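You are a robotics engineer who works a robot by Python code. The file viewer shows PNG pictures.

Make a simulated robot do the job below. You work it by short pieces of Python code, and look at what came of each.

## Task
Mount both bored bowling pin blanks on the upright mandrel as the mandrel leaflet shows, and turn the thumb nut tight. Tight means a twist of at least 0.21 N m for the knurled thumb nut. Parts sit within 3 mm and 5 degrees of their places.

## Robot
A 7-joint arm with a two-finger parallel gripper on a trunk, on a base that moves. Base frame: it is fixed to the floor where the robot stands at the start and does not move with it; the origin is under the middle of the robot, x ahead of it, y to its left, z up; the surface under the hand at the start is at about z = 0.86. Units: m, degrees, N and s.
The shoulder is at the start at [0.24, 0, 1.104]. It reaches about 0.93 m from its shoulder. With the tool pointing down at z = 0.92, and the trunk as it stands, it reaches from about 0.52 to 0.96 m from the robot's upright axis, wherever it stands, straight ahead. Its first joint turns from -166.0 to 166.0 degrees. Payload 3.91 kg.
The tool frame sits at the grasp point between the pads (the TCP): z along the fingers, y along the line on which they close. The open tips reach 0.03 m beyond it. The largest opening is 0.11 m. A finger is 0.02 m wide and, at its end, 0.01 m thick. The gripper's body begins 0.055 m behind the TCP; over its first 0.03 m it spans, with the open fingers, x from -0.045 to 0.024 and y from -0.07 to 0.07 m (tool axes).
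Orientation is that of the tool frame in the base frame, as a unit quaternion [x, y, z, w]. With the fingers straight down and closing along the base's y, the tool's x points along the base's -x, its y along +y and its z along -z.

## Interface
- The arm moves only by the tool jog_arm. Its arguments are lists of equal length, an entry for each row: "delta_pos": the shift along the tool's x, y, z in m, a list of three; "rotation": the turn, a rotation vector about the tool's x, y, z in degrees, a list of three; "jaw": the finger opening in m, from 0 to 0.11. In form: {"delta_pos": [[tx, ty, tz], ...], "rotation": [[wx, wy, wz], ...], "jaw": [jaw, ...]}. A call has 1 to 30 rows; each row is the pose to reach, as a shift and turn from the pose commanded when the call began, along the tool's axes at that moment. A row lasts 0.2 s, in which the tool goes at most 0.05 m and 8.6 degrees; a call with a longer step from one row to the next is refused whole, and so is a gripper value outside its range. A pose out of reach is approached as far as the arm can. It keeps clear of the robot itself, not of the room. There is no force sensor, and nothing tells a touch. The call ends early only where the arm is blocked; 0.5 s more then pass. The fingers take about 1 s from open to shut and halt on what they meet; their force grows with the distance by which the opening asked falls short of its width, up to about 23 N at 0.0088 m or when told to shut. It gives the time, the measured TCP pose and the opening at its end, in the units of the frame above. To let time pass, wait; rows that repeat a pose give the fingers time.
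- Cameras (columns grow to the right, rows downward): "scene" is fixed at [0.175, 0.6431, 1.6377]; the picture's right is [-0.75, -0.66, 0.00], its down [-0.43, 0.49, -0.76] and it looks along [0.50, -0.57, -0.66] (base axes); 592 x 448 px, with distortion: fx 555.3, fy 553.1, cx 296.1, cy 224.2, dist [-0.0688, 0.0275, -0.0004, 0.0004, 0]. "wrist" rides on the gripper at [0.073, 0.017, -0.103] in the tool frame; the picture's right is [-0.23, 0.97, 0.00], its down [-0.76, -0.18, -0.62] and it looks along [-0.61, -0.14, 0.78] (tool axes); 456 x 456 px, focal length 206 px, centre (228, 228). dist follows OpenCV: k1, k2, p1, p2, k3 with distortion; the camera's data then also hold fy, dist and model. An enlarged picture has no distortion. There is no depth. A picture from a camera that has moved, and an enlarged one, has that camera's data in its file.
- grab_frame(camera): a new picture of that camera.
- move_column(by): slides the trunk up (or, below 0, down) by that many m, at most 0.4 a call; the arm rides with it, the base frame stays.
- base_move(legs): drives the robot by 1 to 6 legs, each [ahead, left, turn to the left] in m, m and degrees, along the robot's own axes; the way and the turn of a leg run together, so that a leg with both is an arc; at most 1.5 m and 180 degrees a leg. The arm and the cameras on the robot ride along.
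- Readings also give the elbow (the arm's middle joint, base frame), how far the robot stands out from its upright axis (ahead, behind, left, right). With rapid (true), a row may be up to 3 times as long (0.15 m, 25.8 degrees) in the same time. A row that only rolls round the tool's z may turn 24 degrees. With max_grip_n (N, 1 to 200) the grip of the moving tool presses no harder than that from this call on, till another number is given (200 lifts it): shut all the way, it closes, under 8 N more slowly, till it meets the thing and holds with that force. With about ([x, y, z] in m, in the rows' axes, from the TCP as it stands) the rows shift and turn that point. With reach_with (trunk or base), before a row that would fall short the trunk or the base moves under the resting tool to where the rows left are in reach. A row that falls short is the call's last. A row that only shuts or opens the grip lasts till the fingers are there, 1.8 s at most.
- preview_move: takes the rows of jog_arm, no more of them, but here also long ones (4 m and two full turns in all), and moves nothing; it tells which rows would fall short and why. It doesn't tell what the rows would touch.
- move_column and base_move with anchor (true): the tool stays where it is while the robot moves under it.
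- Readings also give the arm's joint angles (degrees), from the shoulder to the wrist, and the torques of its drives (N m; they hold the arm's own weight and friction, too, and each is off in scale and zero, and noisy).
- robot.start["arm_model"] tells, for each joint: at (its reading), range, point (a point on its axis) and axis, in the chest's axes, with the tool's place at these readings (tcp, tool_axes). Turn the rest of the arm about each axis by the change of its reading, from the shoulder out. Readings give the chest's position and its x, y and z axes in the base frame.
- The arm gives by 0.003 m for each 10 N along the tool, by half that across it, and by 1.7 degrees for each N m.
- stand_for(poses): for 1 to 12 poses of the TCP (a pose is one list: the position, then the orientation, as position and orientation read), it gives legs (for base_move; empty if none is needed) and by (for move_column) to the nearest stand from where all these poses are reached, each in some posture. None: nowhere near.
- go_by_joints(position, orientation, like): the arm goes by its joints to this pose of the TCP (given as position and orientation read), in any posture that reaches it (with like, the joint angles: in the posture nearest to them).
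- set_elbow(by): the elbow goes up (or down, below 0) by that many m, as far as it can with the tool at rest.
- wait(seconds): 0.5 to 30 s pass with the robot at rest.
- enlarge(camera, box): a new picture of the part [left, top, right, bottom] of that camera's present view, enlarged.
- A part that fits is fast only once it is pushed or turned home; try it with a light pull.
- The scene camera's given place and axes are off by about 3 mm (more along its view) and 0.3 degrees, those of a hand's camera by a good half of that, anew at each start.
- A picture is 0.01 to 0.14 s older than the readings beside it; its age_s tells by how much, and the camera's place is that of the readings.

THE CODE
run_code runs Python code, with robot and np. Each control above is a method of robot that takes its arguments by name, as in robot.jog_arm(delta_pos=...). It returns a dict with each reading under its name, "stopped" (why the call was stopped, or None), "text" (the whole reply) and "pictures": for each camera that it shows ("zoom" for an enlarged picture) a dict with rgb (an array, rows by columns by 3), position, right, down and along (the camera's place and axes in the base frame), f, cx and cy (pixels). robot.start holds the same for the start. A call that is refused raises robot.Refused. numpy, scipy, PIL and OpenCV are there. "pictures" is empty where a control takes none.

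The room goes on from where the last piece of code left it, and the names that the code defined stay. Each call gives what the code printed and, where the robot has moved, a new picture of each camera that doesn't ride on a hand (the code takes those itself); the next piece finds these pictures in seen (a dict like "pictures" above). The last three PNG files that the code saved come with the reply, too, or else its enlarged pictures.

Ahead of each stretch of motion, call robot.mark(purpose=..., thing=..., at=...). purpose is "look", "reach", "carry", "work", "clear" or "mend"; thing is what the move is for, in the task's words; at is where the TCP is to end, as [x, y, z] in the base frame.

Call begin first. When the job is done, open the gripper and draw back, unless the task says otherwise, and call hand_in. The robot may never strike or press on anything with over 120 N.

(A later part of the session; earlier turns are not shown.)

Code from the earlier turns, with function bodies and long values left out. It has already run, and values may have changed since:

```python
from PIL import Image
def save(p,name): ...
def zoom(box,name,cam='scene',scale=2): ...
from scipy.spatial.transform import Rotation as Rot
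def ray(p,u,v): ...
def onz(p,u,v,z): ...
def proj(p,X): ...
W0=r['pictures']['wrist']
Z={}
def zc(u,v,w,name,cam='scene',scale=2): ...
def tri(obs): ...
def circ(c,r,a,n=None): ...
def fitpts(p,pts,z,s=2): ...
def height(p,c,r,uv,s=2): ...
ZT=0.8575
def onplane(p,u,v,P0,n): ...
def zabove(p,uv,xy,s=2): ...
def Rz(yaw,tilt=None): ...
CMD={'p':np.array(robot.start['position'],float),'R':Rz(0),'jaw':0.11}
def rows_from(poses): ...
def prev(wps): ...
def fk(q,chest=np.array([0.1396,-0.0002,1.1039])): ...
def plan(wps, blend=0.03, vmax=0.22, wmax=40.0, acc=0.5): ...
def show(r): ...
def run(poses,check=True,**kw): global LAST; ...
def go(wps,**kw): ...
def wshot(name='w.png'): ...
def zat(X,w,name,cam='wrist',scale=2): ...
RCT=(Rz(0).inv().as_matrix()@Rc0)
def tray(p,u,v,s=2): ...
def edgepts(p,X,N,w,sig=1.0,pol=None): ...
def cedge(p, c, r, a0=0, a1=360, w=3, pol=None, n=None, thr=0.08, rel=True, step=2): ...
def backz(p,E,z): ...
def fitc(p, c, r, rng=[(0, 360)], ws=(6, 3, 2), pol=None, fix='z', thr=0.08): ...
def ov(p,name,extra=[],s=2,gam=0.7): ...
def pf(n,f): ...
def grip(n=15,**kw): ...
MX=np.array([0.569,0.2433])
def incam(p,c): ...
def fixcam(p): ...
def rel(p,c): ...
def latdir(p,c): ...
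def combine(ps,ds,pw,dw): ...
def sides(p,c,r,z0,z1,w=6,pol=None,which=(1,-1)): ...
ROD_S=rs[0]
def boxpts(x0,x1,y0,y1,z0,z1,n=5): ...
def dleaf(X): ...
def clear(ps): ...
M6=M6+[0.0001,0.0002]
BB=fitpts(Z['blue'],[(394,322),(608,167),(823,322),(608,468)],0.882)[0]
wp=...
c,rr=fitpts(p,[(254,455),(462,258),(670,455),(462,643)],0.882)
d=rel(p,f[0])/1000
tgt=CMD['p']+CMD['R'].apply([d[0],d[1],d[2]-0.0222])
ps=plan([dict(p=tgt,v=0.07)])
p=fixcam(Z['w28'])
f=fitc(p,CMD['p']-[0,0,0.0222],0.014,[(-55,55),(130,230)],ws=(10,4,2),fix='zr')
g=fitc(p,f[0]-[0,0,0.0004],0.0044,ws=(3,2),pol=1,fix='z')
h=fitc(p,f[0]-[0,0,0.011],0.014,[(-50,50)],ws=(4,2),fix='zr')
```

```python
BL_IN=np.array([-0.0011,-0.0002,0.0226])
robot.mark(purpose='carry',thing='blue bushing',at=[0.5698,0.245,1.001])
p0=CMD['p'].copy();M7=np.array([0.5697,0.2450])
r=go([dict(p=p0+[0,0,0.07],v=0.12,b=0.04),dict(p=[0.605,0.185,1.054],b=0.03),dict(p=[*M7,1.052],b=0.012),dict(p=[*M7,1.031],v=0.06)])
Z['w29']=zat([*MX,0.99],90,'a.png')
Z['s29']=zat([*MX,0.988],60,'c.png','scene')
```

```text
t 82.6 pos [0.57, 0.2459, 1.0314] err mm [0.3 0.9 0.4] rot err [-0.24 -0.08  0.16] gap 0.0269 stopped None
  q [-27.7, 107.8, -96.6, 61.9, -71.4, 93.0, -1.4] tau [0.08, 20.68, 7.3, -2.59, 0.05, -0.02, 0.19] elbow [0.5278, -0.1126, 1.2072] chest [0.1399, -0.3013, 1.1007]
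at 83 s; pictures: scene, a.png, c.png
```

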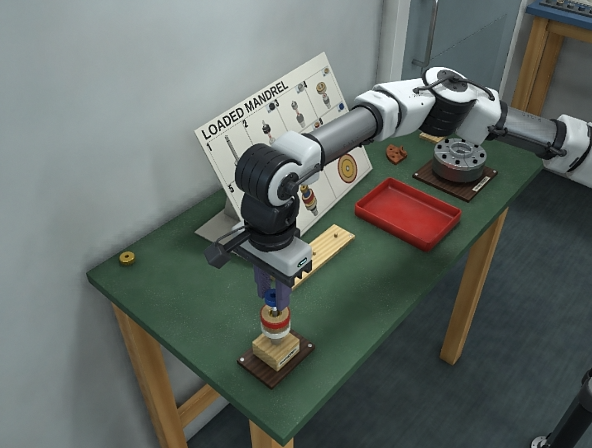

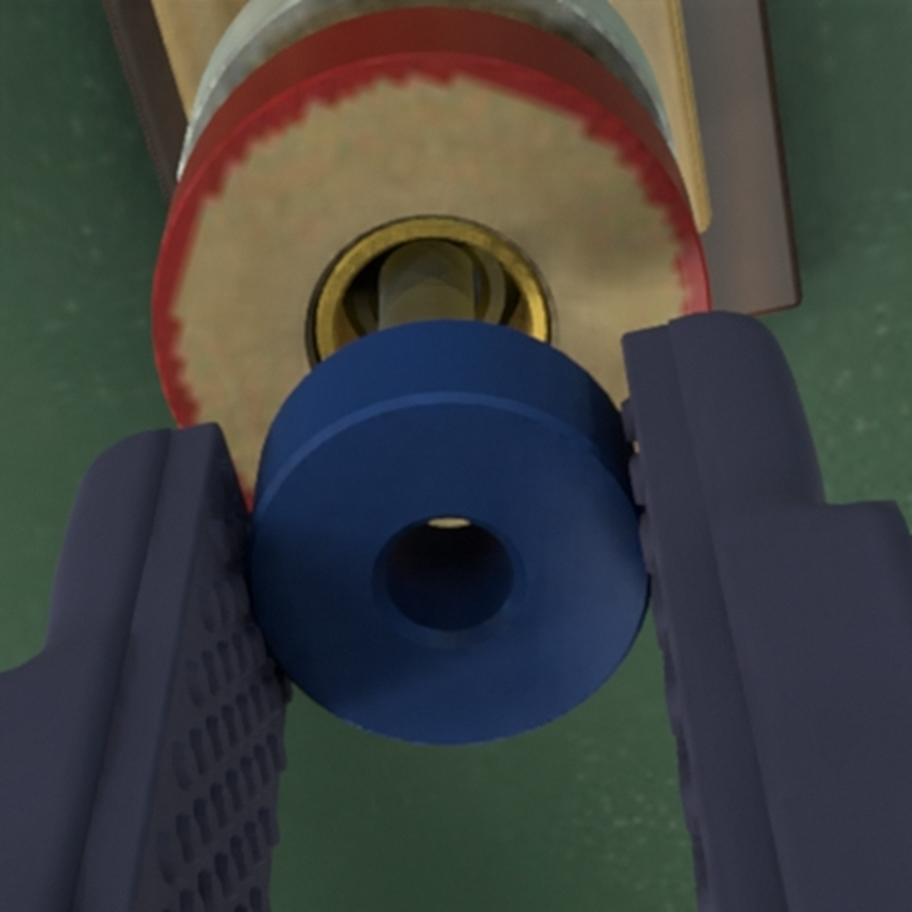

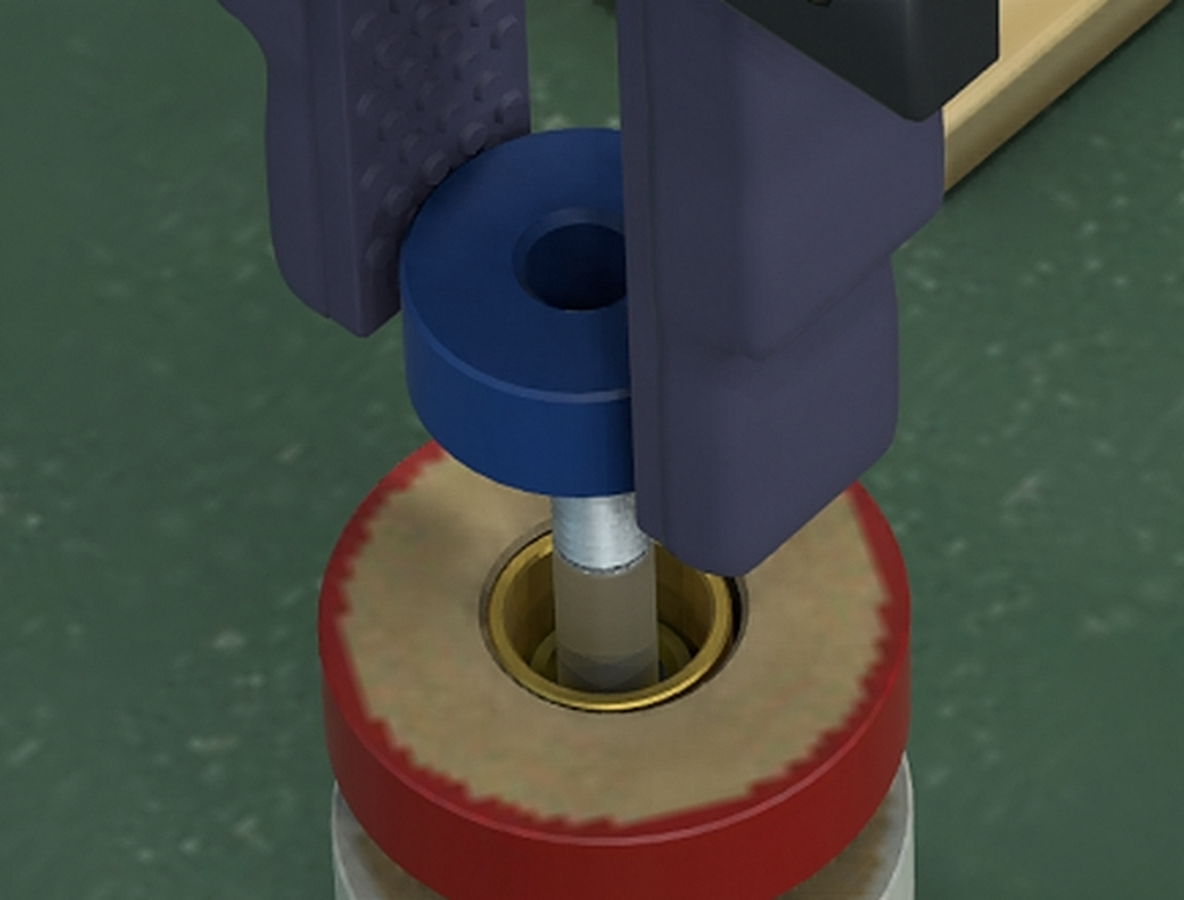

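```python
p=Z['s29']
c,rr=fitpts(p,[(400,268),(460,163),(590,127),(460,367),(585,403)],1.0092);f=fitc(p,c,0.014,[(-175,10)],ws=(2,2),fix='zr');pf('s blue',f)
c,rr=fitpts(p,[(526,267),(583,223),(583,310),(620,300)],1.0088);g=fitc(p,c,rr,[(-190,35)],ws=(2,2),pol=1);pf('s bore',g);SB=(f[0]+g[0])/2
c,rr=fitpts(p,[(488,610),(610,711),(733,605),(530,550),(700,553)],0.9673);t=fitc(p,c,0.0096,[(-140,120)],ws=(2,2),pol=-1);pf('s brass',t)
ov(p,'c.png')
p=fixcam(Z['w29'])
c0=CMD['p']+CMD['R'].apply(BL_IN);g=fitc(p,c0,0.0044,ws=(2,2),pol=1,fix='zr');pf('bore',g);print(rel(p,g[0]))
c,rr=fitpts(p,[(151,315),(430,52),(711,300),(180,425)],0.9673);h=fitc(p,c,0.0233,[(-115,90)],ws=(3,2),fix='r');pf('red',h);print(rel(p,h[0]))
rw=sides(p,h[0],0.004,0.962,0.971,w=5);pf('w rod',rw);print(rel(p,rw[0]))
ov(p,'a.png')
print('to rod',combine(Z['s29'],ROD_S-SB,p,rw[0]-g[0])*1000,'to tube',combine(Z['s29'],t[0]-SB,p,h[0]-g[0])*1000,(h[0]-g[0])*1000)
```

```text
s blue [ 569.87  243.48 1009.2 ] D 28.0 res 0.026 81
s bore [ 569.88  243.48 1008.8 ] D 8.87 res 0.044 109
s brass [569.36 242.37 967.3 ] D 19.14 res 0.024 127
bore [ 569.46  243.89 1008.4 ] D 8.8 res 0.027 150
[-1.11 -0.24 22.6 ]
red [568.15 243.7  969.21] D 46.6 res 0.018 79
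[-1.3  -1.55 61.79]
w rod [568.16 243.69 966.5 ] D 9.07 res 0 0
[-1.31 -1.54 64.5 ]
to rod [-1.21041602  0.21505077] to tube [-1.33265824 -0.28521612] [ -1.31336741  -0.19951806 -39.18900816]
at 83 s; pictures: c.png, a.png
```

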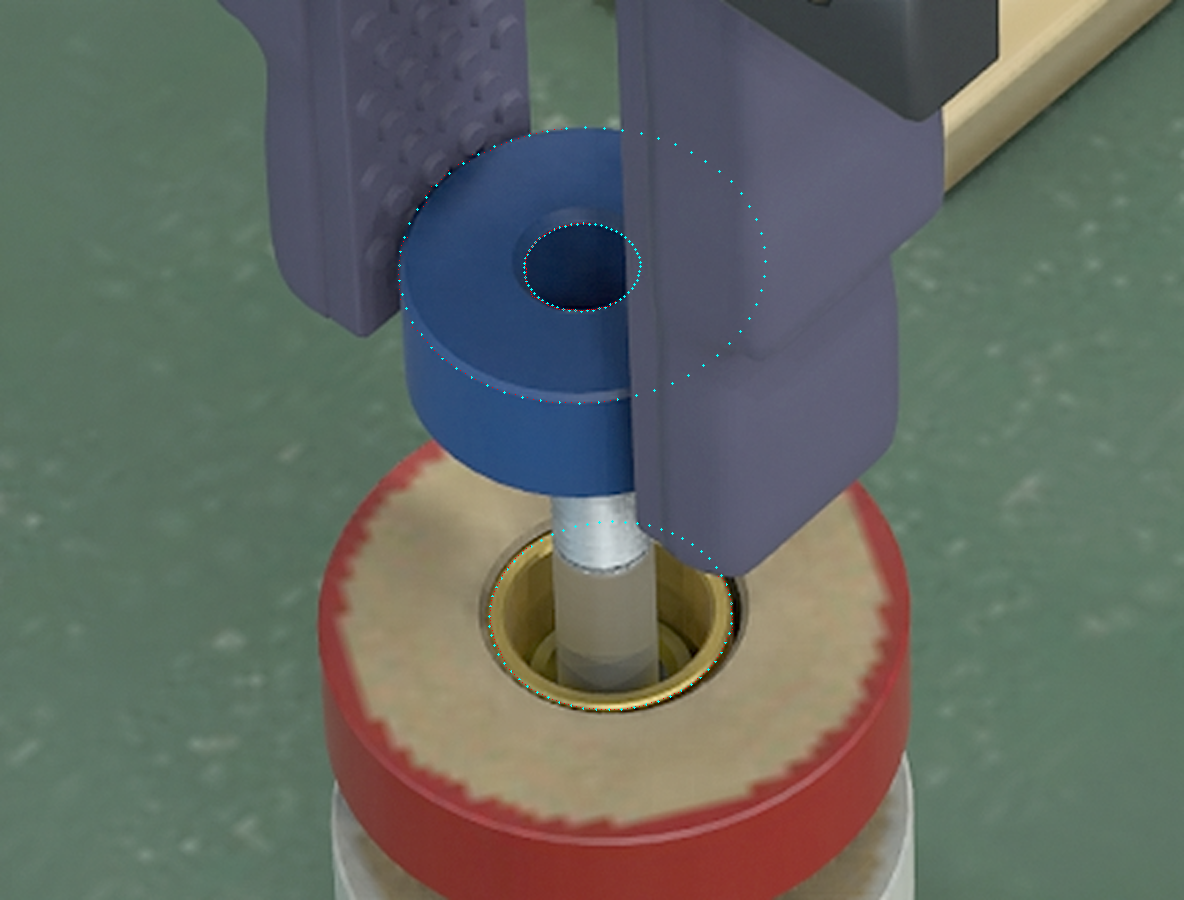

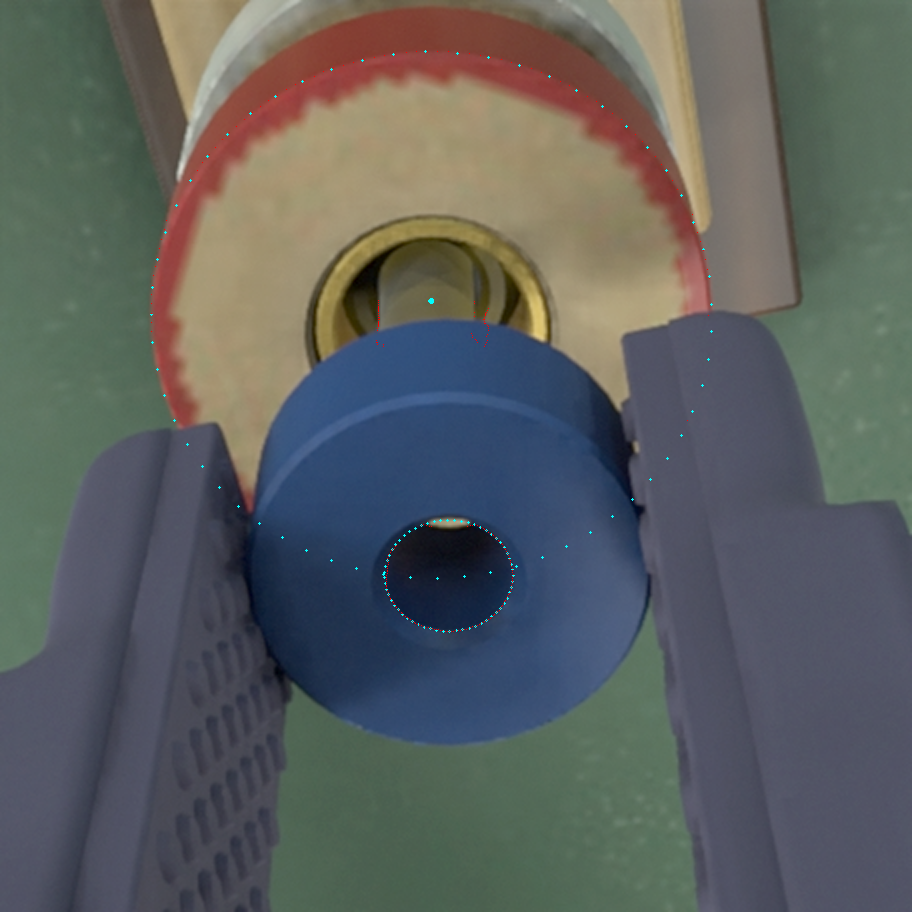

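```python
M7=M7+[-0.0013,0.0001]
r=go([dict(p=[*M7,1.029],v=0.012,b=0.001),dict(p=[*M7,1.020],v=0.02),dict(p=[*M7,1.010],v=0.03),dict(p=[*M7,1.0016],v=0.015)])
Z['w30']=zat([*MX,0.975],90,'a.png')
Z['s30']=zat([*MX,0.97],60,'c.png','scene')
```

```text
t 84.4 pos [0.5673, 0.245, 1.0029] err mm [-1.1 -0.1  1.3] rot err [ 0.24 -0.08  0.24] gap 0.0269 stopped None
  q [-26.7, 105.9, -97.4, 64.7, -72.6, 90.1, 0.0] tau [-0.65, 19.84, 7.18, -1.71, 0.48, 0.12, 0.24] elbow [0.5357, -0.1145, 1.1948] chest [0.14, -0.3012, 1.1006]
at 84 s; pictures: scene, a.png, c.png
```

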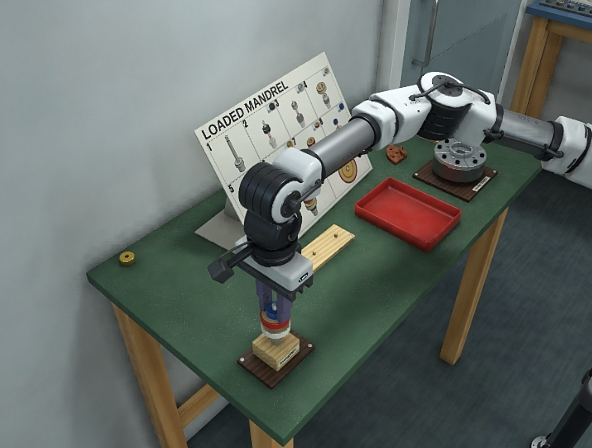

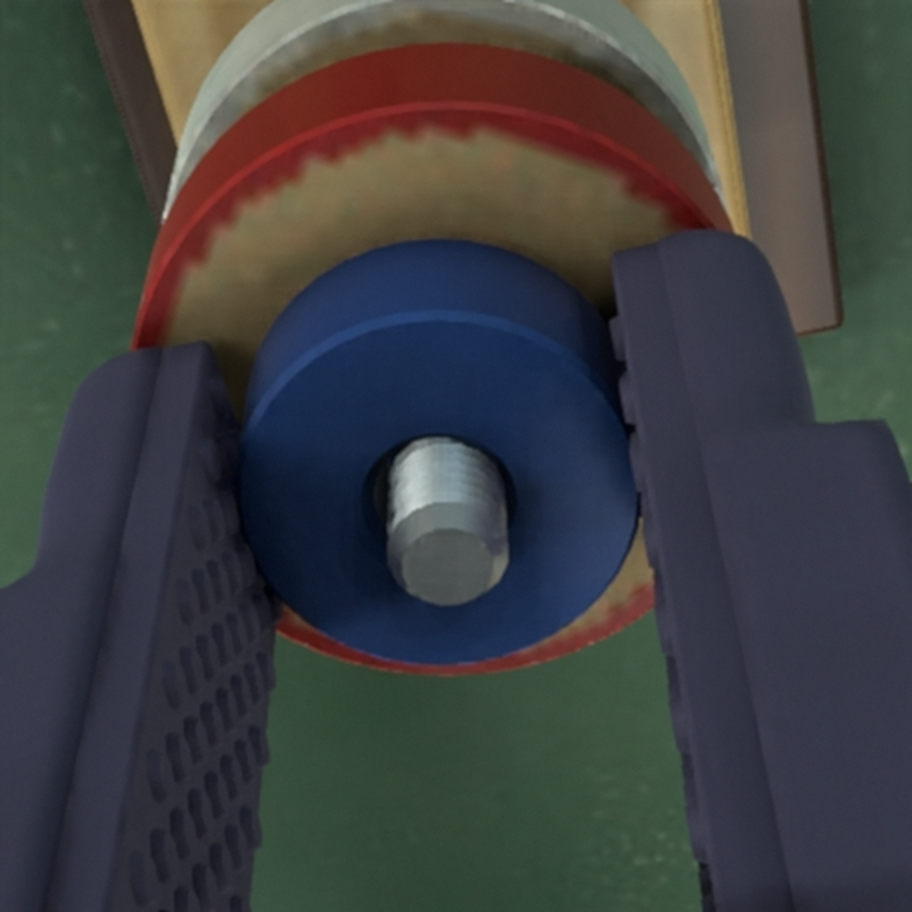

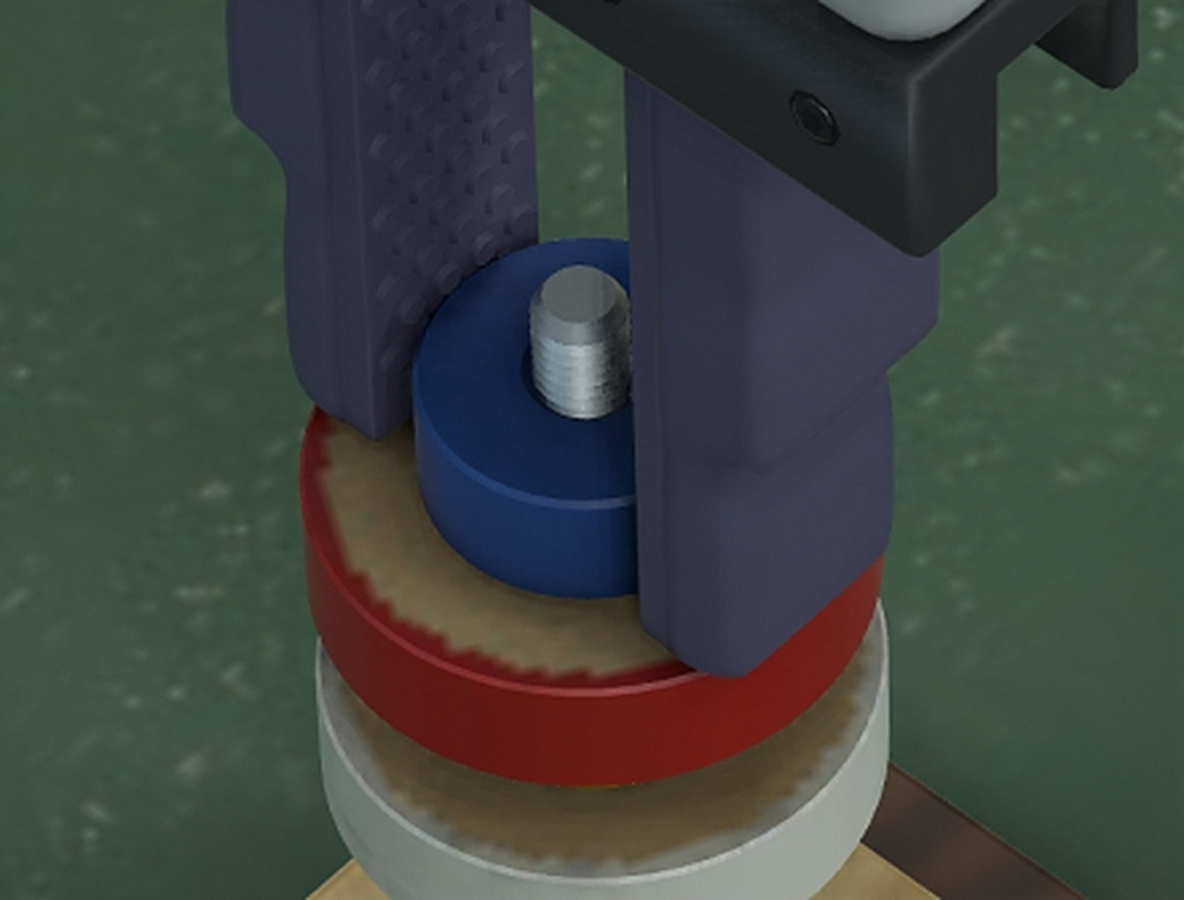

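```python
robot.mark(purpose='clear',thing='blue bushing',at=[*M7,1.045])
run([(CMD['p'].copy(),CMD['R'],0.042)],check=False)
r0=go([dict(p=[*M7,1.045],v=0.15)])
Wa=robot.grab_frame(camera='wrist')['pictures']['wrist']
robot.mark(purpose='reach',thing='knurled thumb nut',at=[0.936,0.274,0.891])
r=robot.base_move(legs=[[0,0.36,0]],anchor=True);LAST=r
print(r['text'])
W31=wshot()
for W in (Wa,W31): print(W['position'],(np.array([W['right'],W['down'],W['along']]).T@RCT.T).round(4))
Z['s31']=zat([*MX,0.97],60,'c.png','scene')
```

```text
t 85.2 pos [0.5658, 0.2454, 1.0015] err mm [-2.6  0.3 -0.1] rot err [ 0.24 -0.08  0.24] gap 0.042 stopped None
  q [-26.6, 105.8, -97.4, 65.0, -72.6, 90.0, 0.2] tau [-0.21, 20.46, 7.35, -3.07, -0.01, -0.01, 0.18] elbow [0.5335, -0.113, 1.193] chest [0.1399, -0.3013, 1.1006]
t 86.4 pos [0.5658, 0.2469, 1.0451] err mm [-2.6  1.8  0.1] rot err [0.24 0.08 0.24] gap 0.042 stopped None
  q [-27.7, 108.8, -95.6, 61.9, -70.9, 93.8, -1.1] tau [0.06, 20.05, 6.88, -2.74, -0.03, -0.19, 0.19] elbow [0.5285, -0.1112, 1.2111] chest [0.1399, -0.3013, 1.1006]
clock: 93.8
position: [0.5654, 0.2437, 1.0458]
orientation: [0.705, 0.71, 0.003, -0.001]
finger_gap: 0.042
joint angles: [36.9, 111.7, -76.2, 123.3, -64.6, 88.8, -1.5]
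joint torques: [0.39, 11.63, 7.37, -3.61, 0.1, -0.06, 0.18]
elbow: [0.5232, -0.1172, 1.2427]
trunk travel left (down, up): [-0.616, 0.066]
robot x, y, heading: [-0.0028, 0.055, -0.3]
stands out: [0.621, 0.34, 0.34, 0.34]
chest position: [0.1405, 0.0563, 1.1007]
chest axes: [[1.0, -0.001, 0.0], [0.001, 1.0, -0.0002], [0.0, 0.0002, 1.0]]
[0.5815 0.3181 1.1495] [[-3.600e-03  9.999e-01  1.000e-03]
 [ 1.000e+00  3.600e-03  3.700e-03]
 [ 3.800e-03  9.000e-04 -1.000e+00]]
[0.5804 0.314  1.1482] [[-4.5000e-03  9.9990e-01  1.0000e-03]
 [ 1.0001e+00  4.5000e-03  1.2000e-03]
 [ 1.3000e-03  1.0000e-03 -1.0000e+00]]
at 94 s; pictures: scene, w.png, c.png
```

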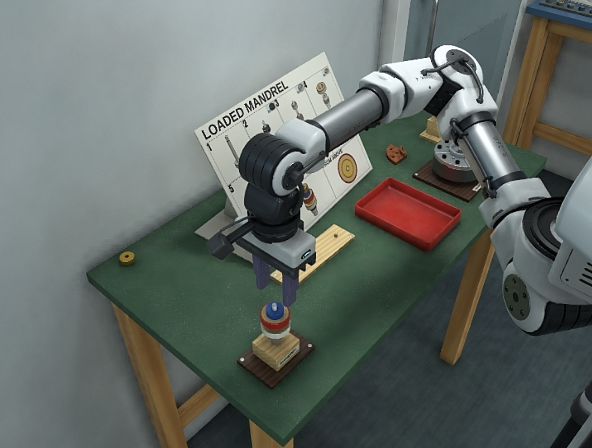

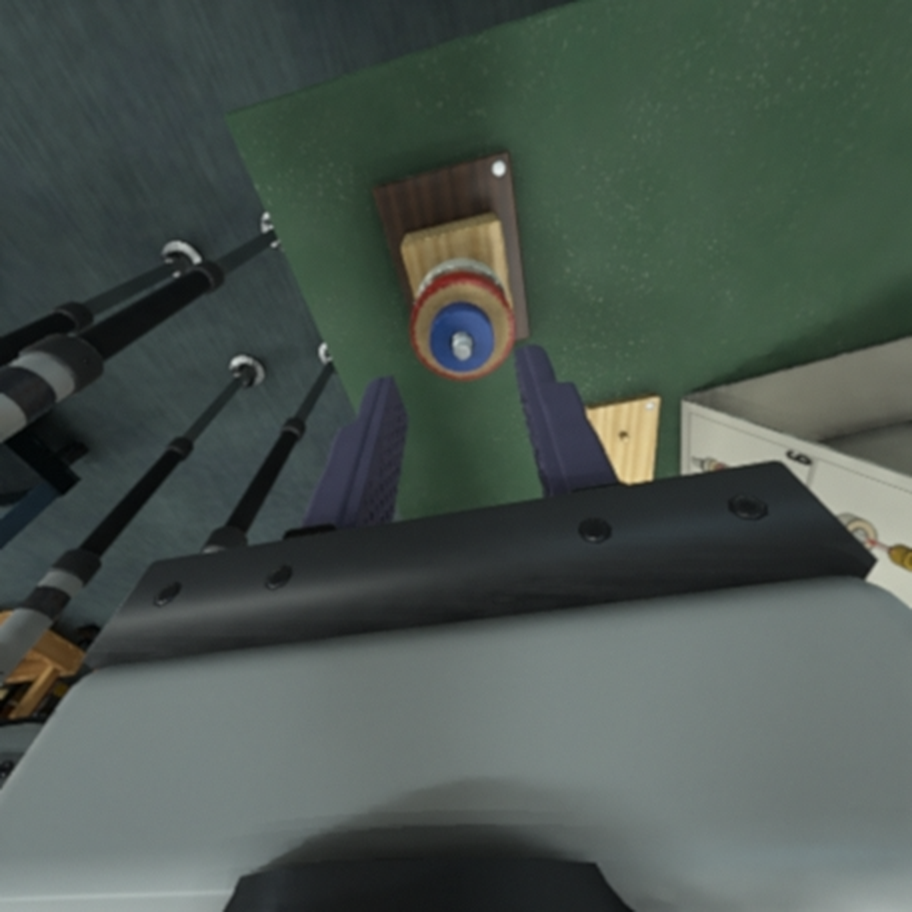

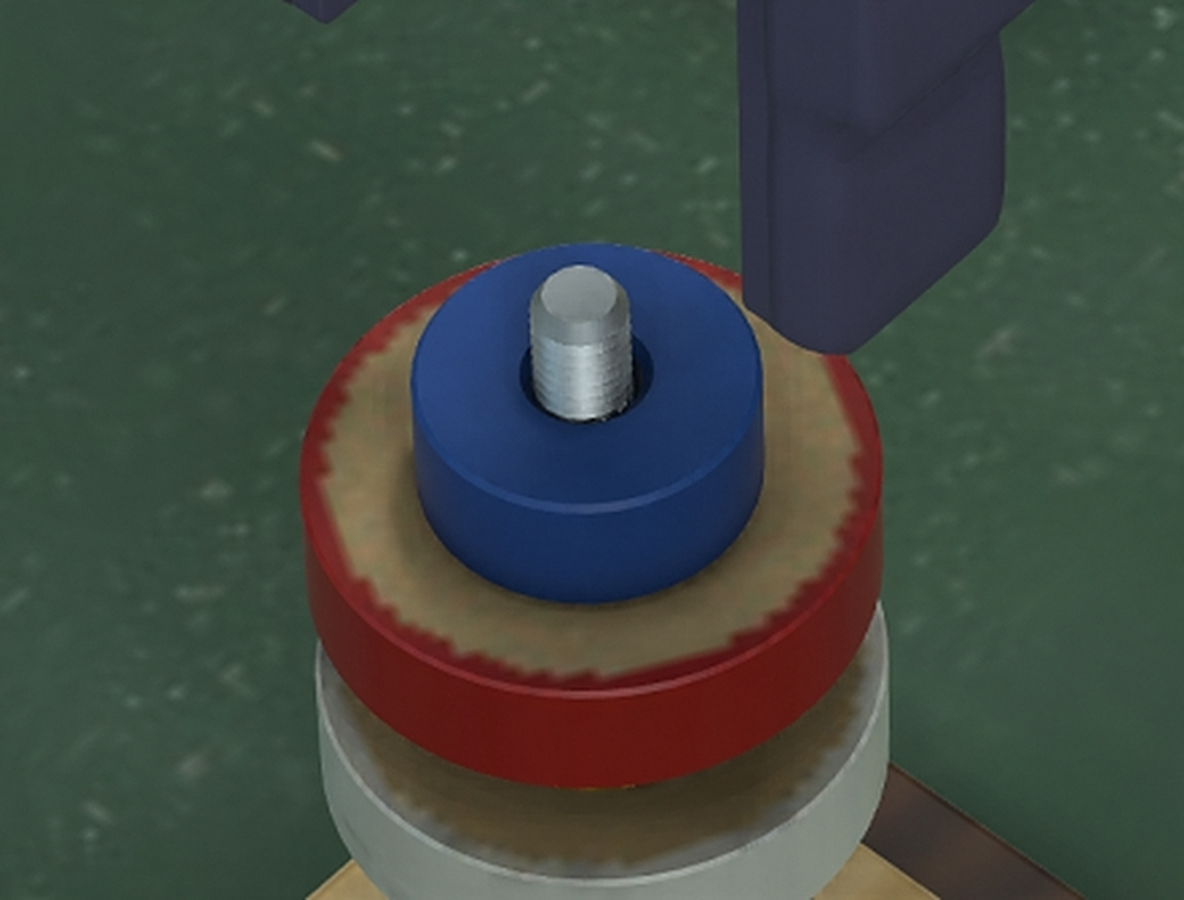

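```python
CMD['R']=Rz(-89.8)
Z['w31']=zat([*MX,0.975],76,'a.png')
p=fixcam(Z['w31'])
W=fixcam(dict(W31,cmd=Z['w31']['cmd']));c=onz(W,462/2,338/2,0.9792)
f=fitc(p,c,0.014,[(65,295)],ws=(8,4,2),fix='r');pf('blue',f);print(rel(p,f[0]))
ov(p,'a.png')
q=Z['s31'];c,rr=fitpts(q,[(411,380),(587,242),(763,378),(587,513)],0.9792);s=fitc(q,c,rr,ws=(2,2));pf('s blue',s);BLU_S=s[0]
print('shift',(s[0]-f[0])*1000)
pn=Z['nut']
for z in (0.870,0.874,0.878): print(z,fitpts(pn,[(519,377),(595,323),(649,358),(573,413)],z),fitpts(pn,[(362,415),(635,228),(812,345),(545,530)],z-0.001))
Image.fromarray(W0['rgb'][245:275,414:444]).resize((600,600),Image.BICUBIC).save('b.png')
```

```text
blue [570.28 245.92 977.88] D 28.0 res 0.02 113
[ 0.82  1.88 67.12]
s blue [568.78 243.09 979.2 ] D 27.91 res 0.02 174
shift [-1.50457654 -2.83659717  1.31856209]
0.87 (array([0.94711822, 0.27253653, 0.87      ]), np.float64(0.004356906102456065)) (array([0.94716017, 0.27246399, 0.869     ]), np.float64(0.014840727617248457))
0.874 (array([0.9430952, 0.2744673, 0.874    ]), np.float64(0.004334205015662114)) (array([0.94314216, 0.27439263, 0.873     ]), np.float64(0.014763502548337618))
0.878 (array([0.93907218, 0.27639807, 0.878     ]), np.float64(0.004311503928694121)) (array([0.93912416, 0.27632127, 0.877     ]), np.float64(0.014686277479450846))
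at 94 s; pictures: a.png, b.png
```

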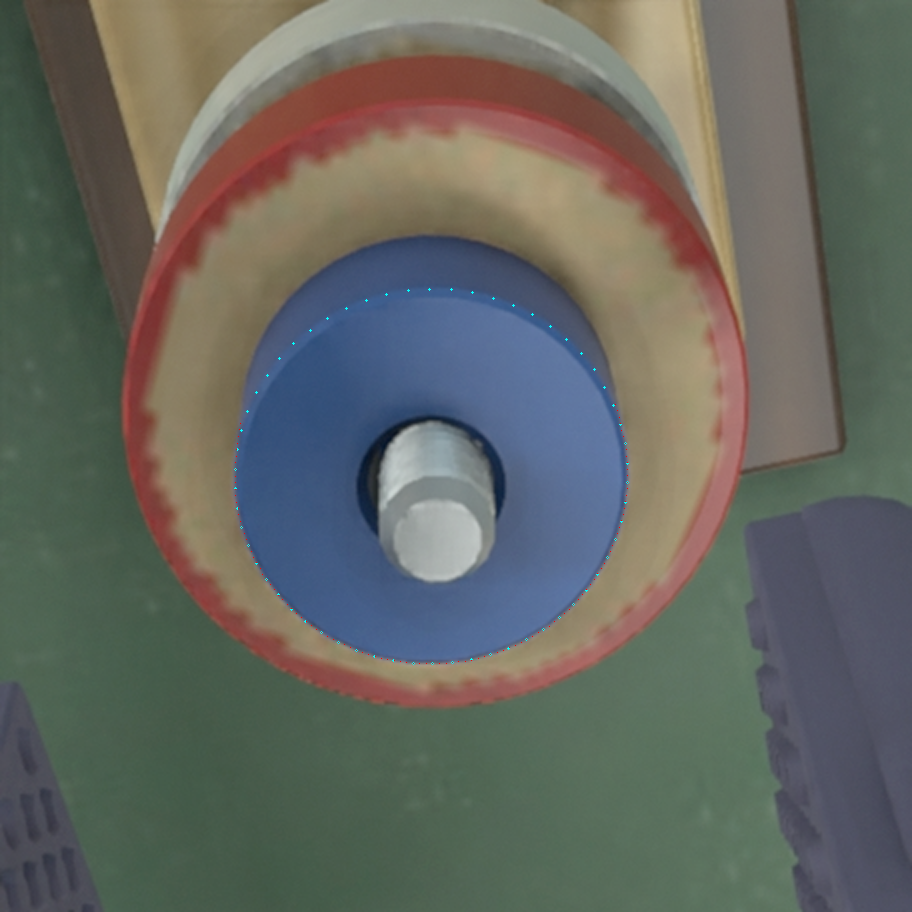

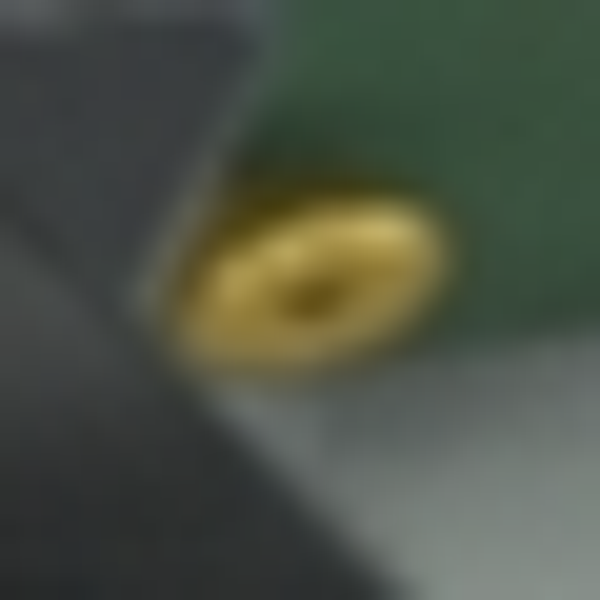

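```python
CMD['p']=CMD['p']+[-0.0015,-0.0028,0.0008]
RL=Rot.from_euler('y',-15,degrees=True)*Rz(0)
NUT=np.array([0.943,0.2745,0.868])
pre=NUT-RL.apply([0,0,0.0254+0.035])
wp=[dict(p=[0.72,0.27,1.05],R=Rot.from_euler('y',-7,degrees=True)*Rz(-35),b=0.05),dict(p=pre-RL.apply([0,0,0.06]),R=RL,b=0.03,jaw=0.046),dict(p=pre,v=0.1)]
ps=plan(wp);print(len(ps),pre);clear(ps);clear([(NUT-RL.apply([0,0,0.0254]),RL,0)])
r=run(ps)
W32=wshot()
Z['w32']=zat(NUT,76,'a.png')
Z['s32']=zat(NUT+[-0.03,0,0.12],200,'c.png','scene')
```

```text
17 [0.92736733 0.2745     0.92634192]
leaflet [0.208 0.202 0.196 0.192 0.19  0.184 0.169 0.151 0.127 0.106 0.084 0.082
 0.086 0.087 0.091 0.089 0.088] wall 0.031
leaflet [0.09] wall 0.022
t 97.7 pos [0.9262, 0.2771, 0.9267] err mm [-1.2  2.6  0.4] rot err [0.1  0.07 0.13] gap 0.0451 stopped None
  q [8.1, 93.7, -92.8, 55.1, -96.3, 79.6, -132.3] tau [0.37, 22.25, 6.84, -0.76, -0.27, -0.33, 0.28] elbow [0.6017, 0.0374, 1.1227] chest [0.1405, 0.056, 1.1003]
at 98 s; pictures: scene, w.png, a.png, c.png
```

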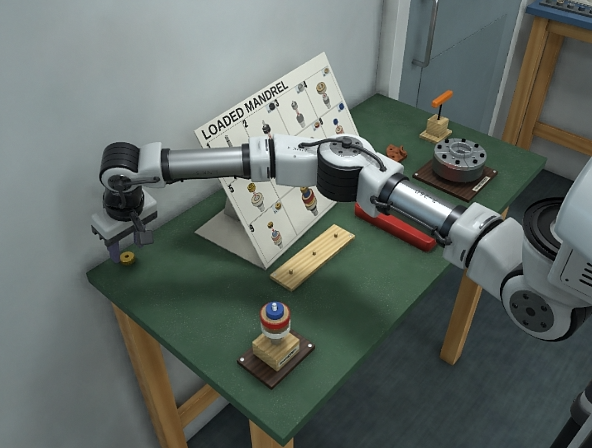

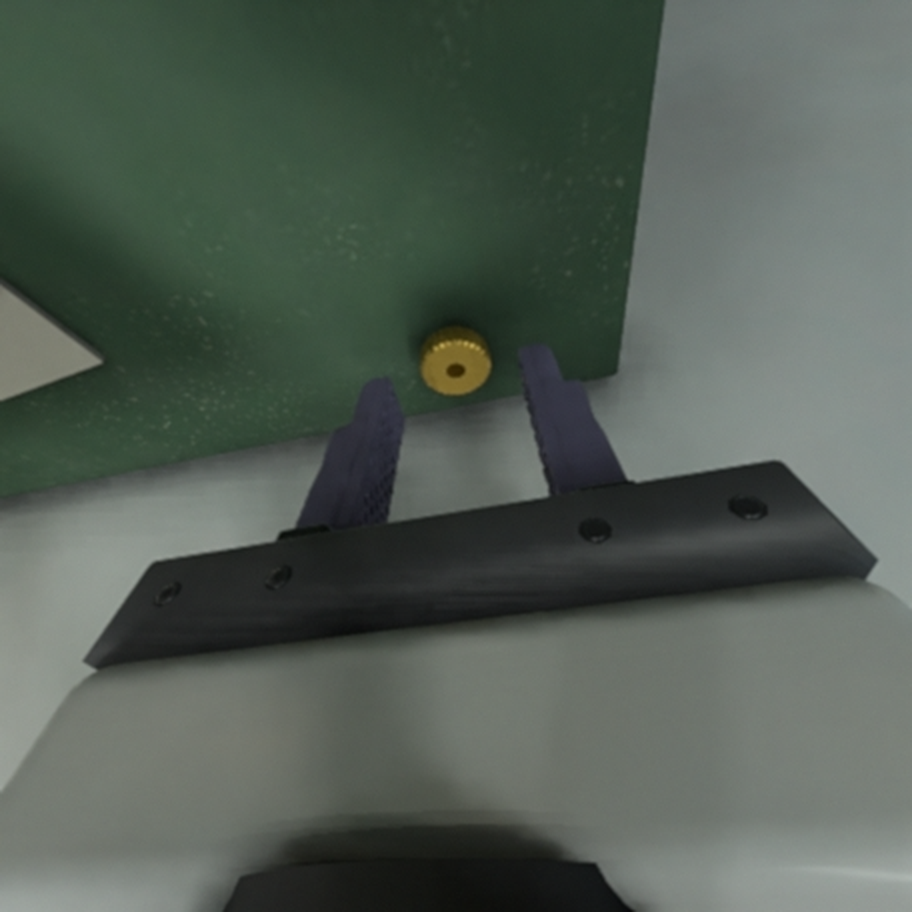

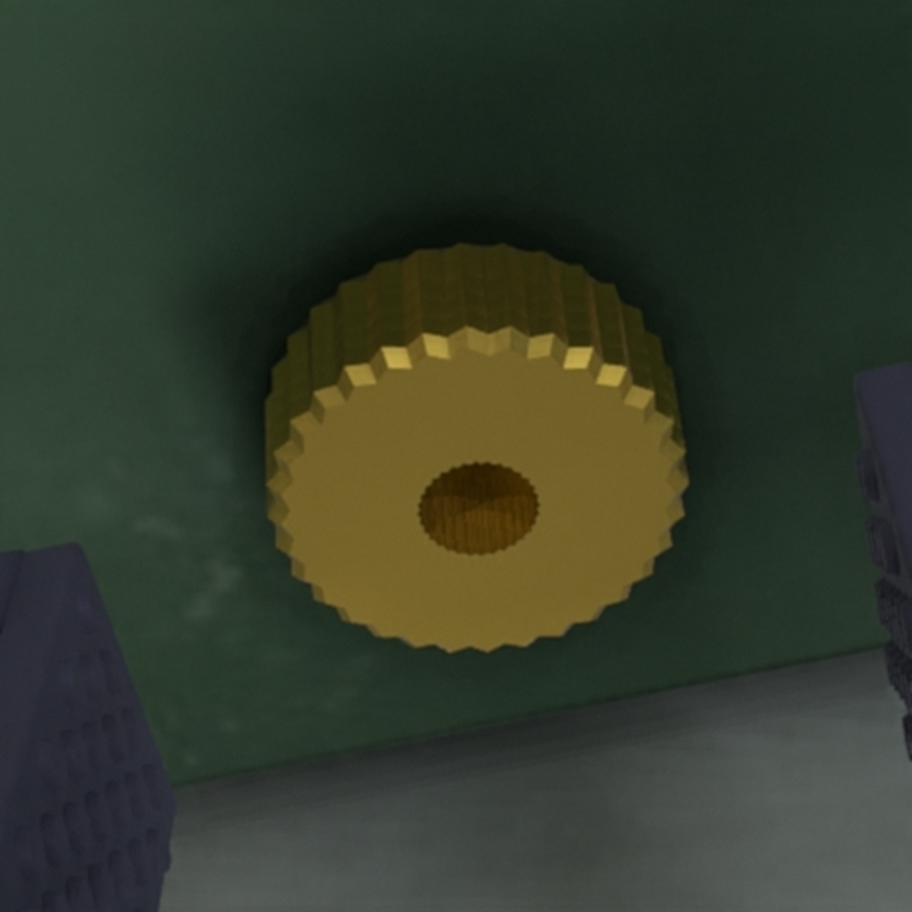

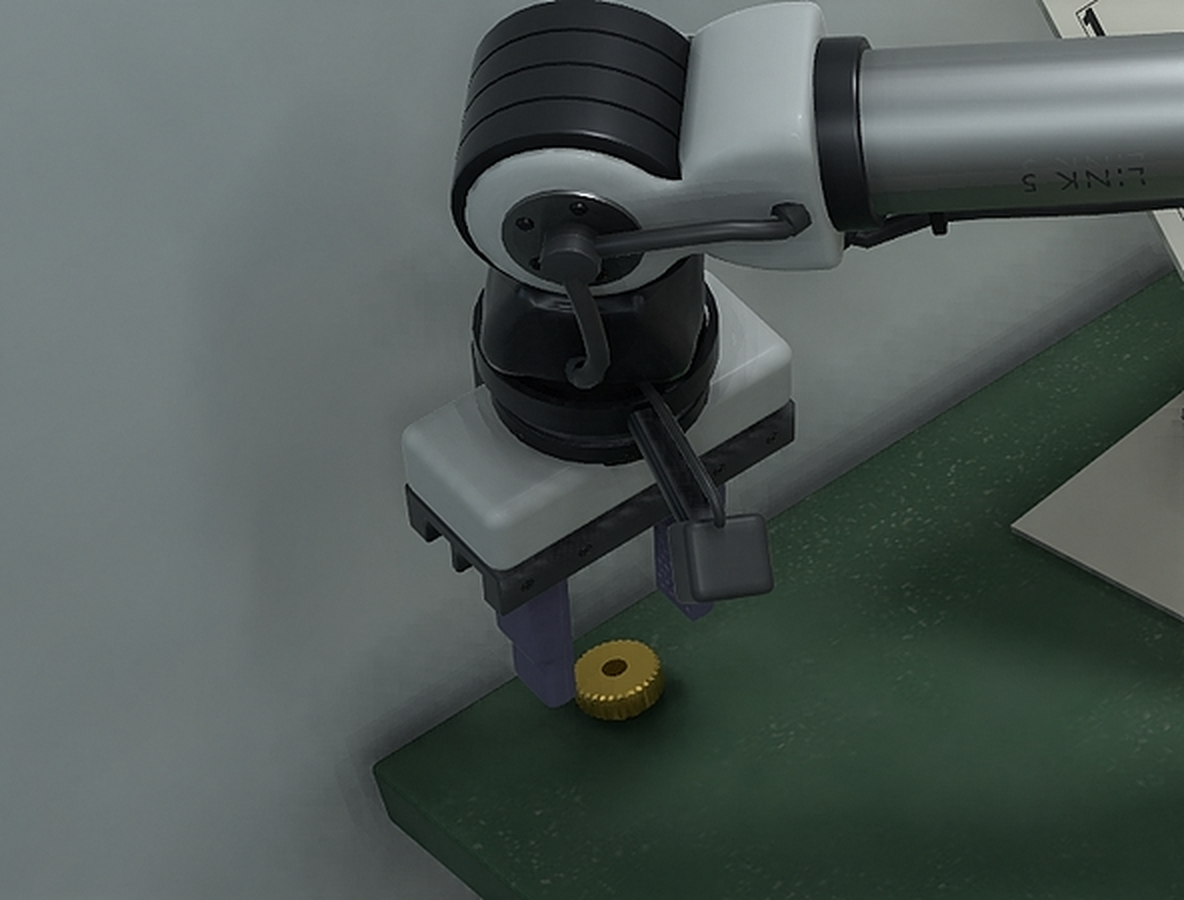

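```python
p=fixcam(Z['w32'])
c,rr=fitpts(p,[(419,508),(479,462),(539,508),(479,555)],0.874);g=fitc(p,c,rr,ws=(2,2),pol=1);pf('bore',g)
tips_w=[(468,326),(511,327),(553,335),(593,348),(627,368),(655,391),(689,481),(685,514),(672,545),(654,571),(486,652),(451,652),(417,646),(267,484),(271,519),(278,546),(292,575),(312,598),(384,346),(344,368),(424,334)]
c2,r2=fitpts(p,tips_w,0.873);print('outer',c2,r2*2)
q=Z['nut'];c,rr=fitpts(q,[(519,377),(595,323),(649,358),(573,413)],0.874);s=fitc(q,c,rr,ws=(2,2),pol=1);pf('s bore',s)
tips_s=[(361,425),(363,398),(372,368),(470,515),(500,527),(540,531),(580,528),(620,520),(687,500),(723,479),(755,456),(782,430),(797,404),(810,376),(812,345),(806,313),(613,227),(651,228),(690,235)]
c3,r3=fitpts(q,tips_s,0.873);print('s outer',c3,r3*2)
for k in (s[1]/g[1],r3/r2):
    X=p['position']+(g[0]-p['position'])*k;print(k,X,rel(p,X))
print('knurl h',0.873-height(p,c2,r2,(468,243)))
W=fixcam(dict(W32,cmd=Z['w32']['cmd']))
for z in (0.855,0.8575,0.86): print(z,'corner',onz(W,618/2,374/2,z),'foot',onz(W,104/2,362/2,z+0.002))
print('scene',onz(Z['s32'],373/2,768/2,ZT),onz(Z['s32'],1011/2,526/2,ZT+0.002))
```

```text
bore [947.41 272.15 874.  ] D 8.31 res 0.023 180
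outer [0.94741648 0.27220593 0.873     ] 0.029496703487890553
s bore [943.03 274.53 874.  ] D 8.44 res 0.019 180
s outer [0.94304069 0.27429298 0.873     ] 0.029600348416380606
1.016454460591741 [0.94930789 0.27185627 0.87183998] [-7.09 -2.64 58.32]
1.0035137800579175 [0.94781559 0.27209108 0.87353874] [-6.09 -2.41 56.3 ]
knurl h 0.008864179475086442
0.855 corner [0.98790471 0.34697112 0.855     ] foot [0.91602273 0.12369846 0.857     ]
0.8575 corner [0.98531254 0.34602832 0.8575    ] foot [0.91460759 0.12650751 0.8595    ]
0.86 corner [0.98272038 0.34508551 0.86      ] foot [0.91319245 0.12931655 0.862     ]
scene [0.98069603 0.34878228 0.8575    ] [0.91061521 0.12833351 0.8595    ]
at 98 s; pictures: none, as the robot has not moved
```

```python
tgt=CMD['p']+CMD['R'].apply([-0.0050,-0.0025,0.036]);print(tgt);clear([(tgt,RL,0)])
ps=plan([dict(p=tgt,v=0.06)]);ps.append((tgt,CMD['R'],0.0))
r=run(ps,max_grip_n=20)
Z['w33']=zat([0.9483,0.272,0.868],76,'a.png')
Z['s33']=zat([0.943,0.2745,0.872],50,'c.png','scene')
```

```text
[0.94151444 0.272      0.89286269]
leaflet [0.088] wall 0.017
t 99.7 pos [0.9396, 0.2736, 0.8919] err mm [-1.9  1.6 -1. ] rot err [0.1  0.07 0.13] gap 0.0291 stopped None
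  q [6.2, 91.0, -93.9, 50.0, -97.1, 76.8, -135.0] tau [0.06, 22.74, 6.47, -0.8, -0.16, -0.29, 0.22] elbow [0.6015, 0.0512, 1.103] chest [0.1405, 0.056, 1.1003]
at 100 s; pictures: scene, a.png, c.png
```

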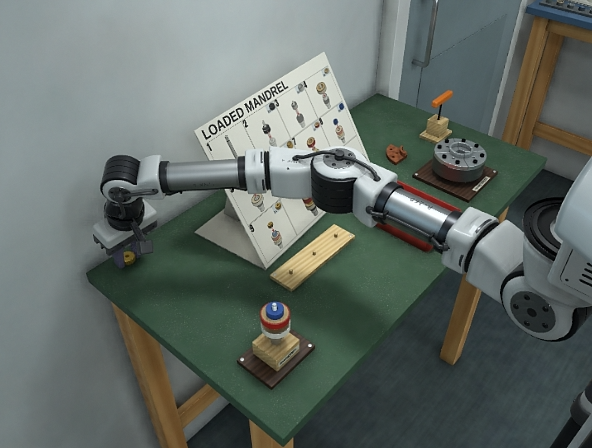

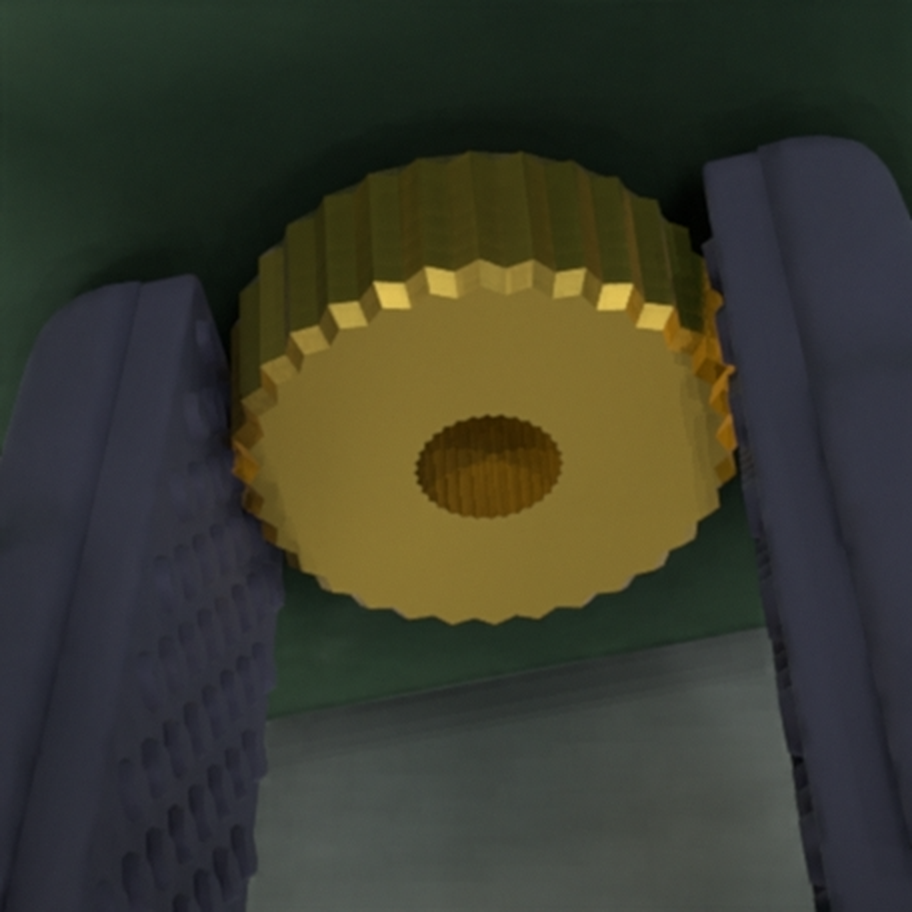

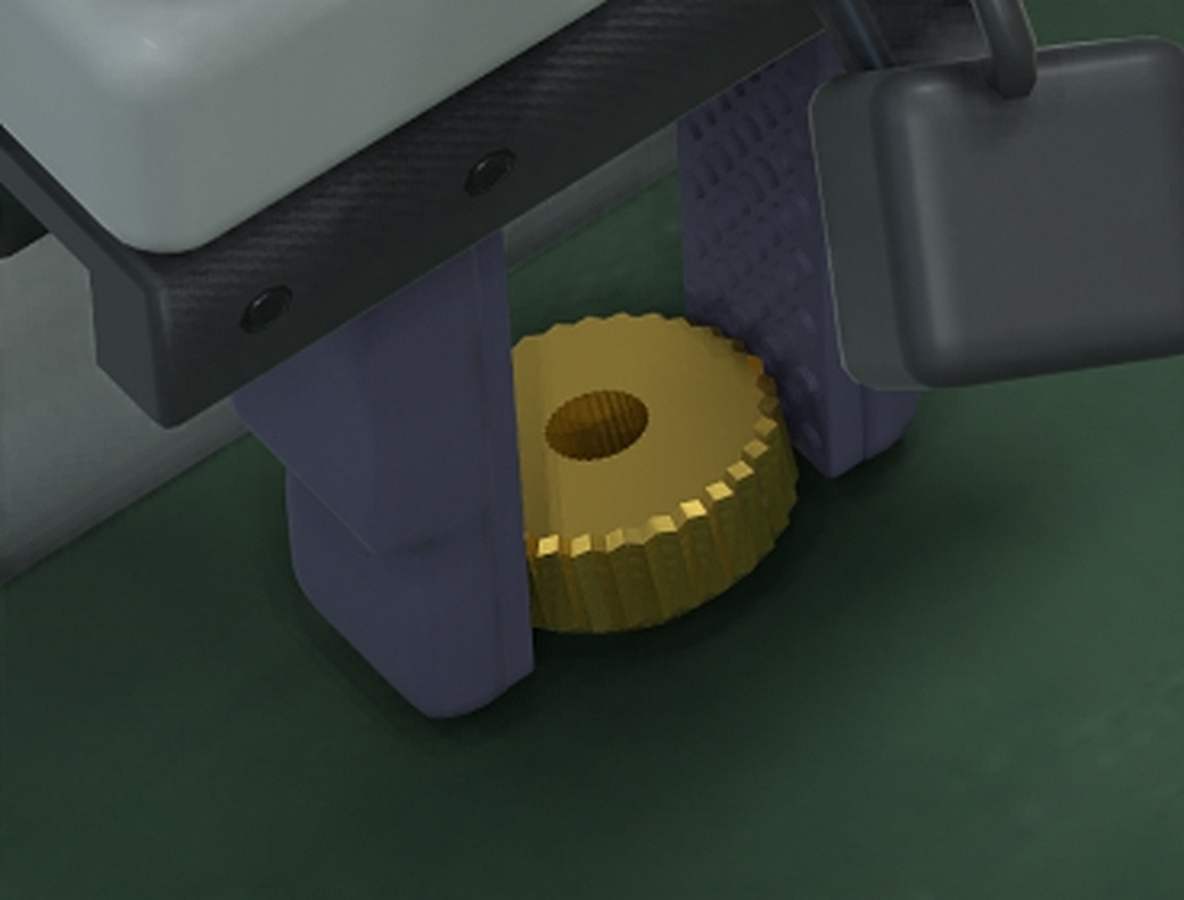

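```python
p=fixcam(Z['w33'])
c,rr=fitpts(p,[(416,467),(490,415),(562,465),(488,518)],0.873);g=fitc(p,c,rr,ws=(2,2),pol=1);pf('bore',g);print(rel(p,g[0]))
tw=[(481,260),(534,261),(585,268),(631,283),(671,304),(428,268),(377,282),(330,303),(735,371),(737,445),(735,474),(720,505),(696,536),(665,564),(495,624),(454,624),(411,620),(232,440),(243,399),(262,365)]
c2,r2=fitpts(p,tw,0.872);print('outer',c2,r2*2,rel(p,c2))
k=0.0148/r2;X=p['position']+(g[0]-p['position'])*k;NT_IN=rel(p,X)/1000;print(k,X,NT_IN)
def ik(q,P,R,chest):
    q=np.array(q,float)
    for it in range(30):
        p0,R0,_=fk(q,chest);e=np.r_[P-p0,(R*R0.inv()).as_rotvec()*0.3]
        if np.linalg.norm(e)<1e-5:break
        J=np.zeros((6,7))
        for i in range(7):
            d=q.copy();d[i]+=0.01;p1,R1,_=fk(d,chest);J[:,i]=np.r_[p1-p0,(R1*R0.inv()).as_rotvec()*0.3]/0.01
        q+=np.linalg.pinv(J)@e
    return q
def RLz(y): return Rot.from_euler('z',y,degrees=True)*RL
ch=np.array(LAST['chest position']);q=[36.9,111.7,-76.2,123.3,-64.6,88.8,-1.5]
top=np.array([0.569,0.2433,1.003])
for y in list(range(-90,91,30))+list(range(60,-281,-30)):
    R=RLz(y);q=ik(q,top-R.apply(NT_IN),R,ch);print(y,q.round(0))
```

```text
bore [947.86 272.09 873.  ] D 8.3 res 0.022 180
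[-0.99  0.09 20.83]
outer [0.94793646 0.27205993 0.872     ] 0.029531672205722184 [-0.8   0.06 21.81]
1.0023137123357537 [0.94809917 0.27205842 0.87277142] [-1.160e-03  6.000e-05  2.111e-02]
-90 [ 26. 117. -86. 119. -64.  96.   1.]
-60 [ 28. 114. -82. 124. -72.  97. -24.]
-30 [ 31. 110. -78. 129. -79.  96. -50.]
0 [ 35. 104. -74. 133. -83.  94. -80.]
30 [  39.   98.  -71.  135.  -84.   92. -113.]
60 [  42.   93.  -69.  133.  -82.   91. -147.]
90 [  41.   88.  -68.  129.  -77.   93. -180.]
60 [  42.   94.  -70.  133.  -81.   90. -147.]
30 [  40.  100.  -72.  135.  -84.   90. -113.]
0 [ 36. 106. -75. 133. -82.  92. -80.]
-30 [ 31. 111. -78. 129. -78.  95. -51.]
-60 [ 28. 114. -82. 124. -72.  96. -24.]
-90 [ 26. 117. -86. 119. -64.  96.   1.]
-120 [ 27. 119. -89. 115. -57.  93.  25.]
-150 [ 30. 121. -91. 113. -50.  87.  48.]
-180 [ 35. 125. -93. 115. -44.  79.  71.]
-210 [ 41. 130. -94. 118. -39.  68.  94.]
-240 [ 46. 138. -95. 124. -34.  55. 117.]
-270 [ 51. 148. -95. 129. -28.  43. 141.]
at 100 s; pictures: none, as the robot has not moved
```

```python
def nutpose(top,y): R=RLz(y);return np.array(top)-R.apply(NT_IN),R
p0=CMD['p'].copy()
hv,RH=nutpose([0.569,0.2437,0.9894+0.017+0.005],60)
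wp=[dict(p=p0-RL.apply([0,0,0.07]),v=0.12,b=0.035),dict(p=[0.74,0.265,1.05],R=RLz(20),b=0.05),dict(p=hv+[0,0,0.025],R=RH,b=0.015),dict(p=hv,v=0.05)]
ps=plan(wp);print(len(ps),hv);clear(ps)
test=[(w['p'],w.get('R',RL if i==0 else RH),0) for i,w in enumerate(wp)]+[(*nutpose([0.569,0.2437,1.003],y),0) for y in range(60,-301,-20)]
print(robot.preview_move(**rows_from(test))['text'])
```

```text
17 [0.56575989 0.23796796 1.03149046]
leaflet [0.087 0.085 0.088 0.084 0.079 0.079 0.087 0.103 0.122 0.136 0.153 0.172
 0.193 0.205 0.206 0.203 0.2  ] wall 0.019
would fall short: row 18, 19, 20, 21, 22 (row 18: joint 6, 7 at its end (1 is at the shoulder); short by 0.0 m and 75.0 degrees; another posture of the arm reaches the last pose; with reach_with the robot looks for a place from which the rows are in reach)
at 100 s; pictures: scene
```

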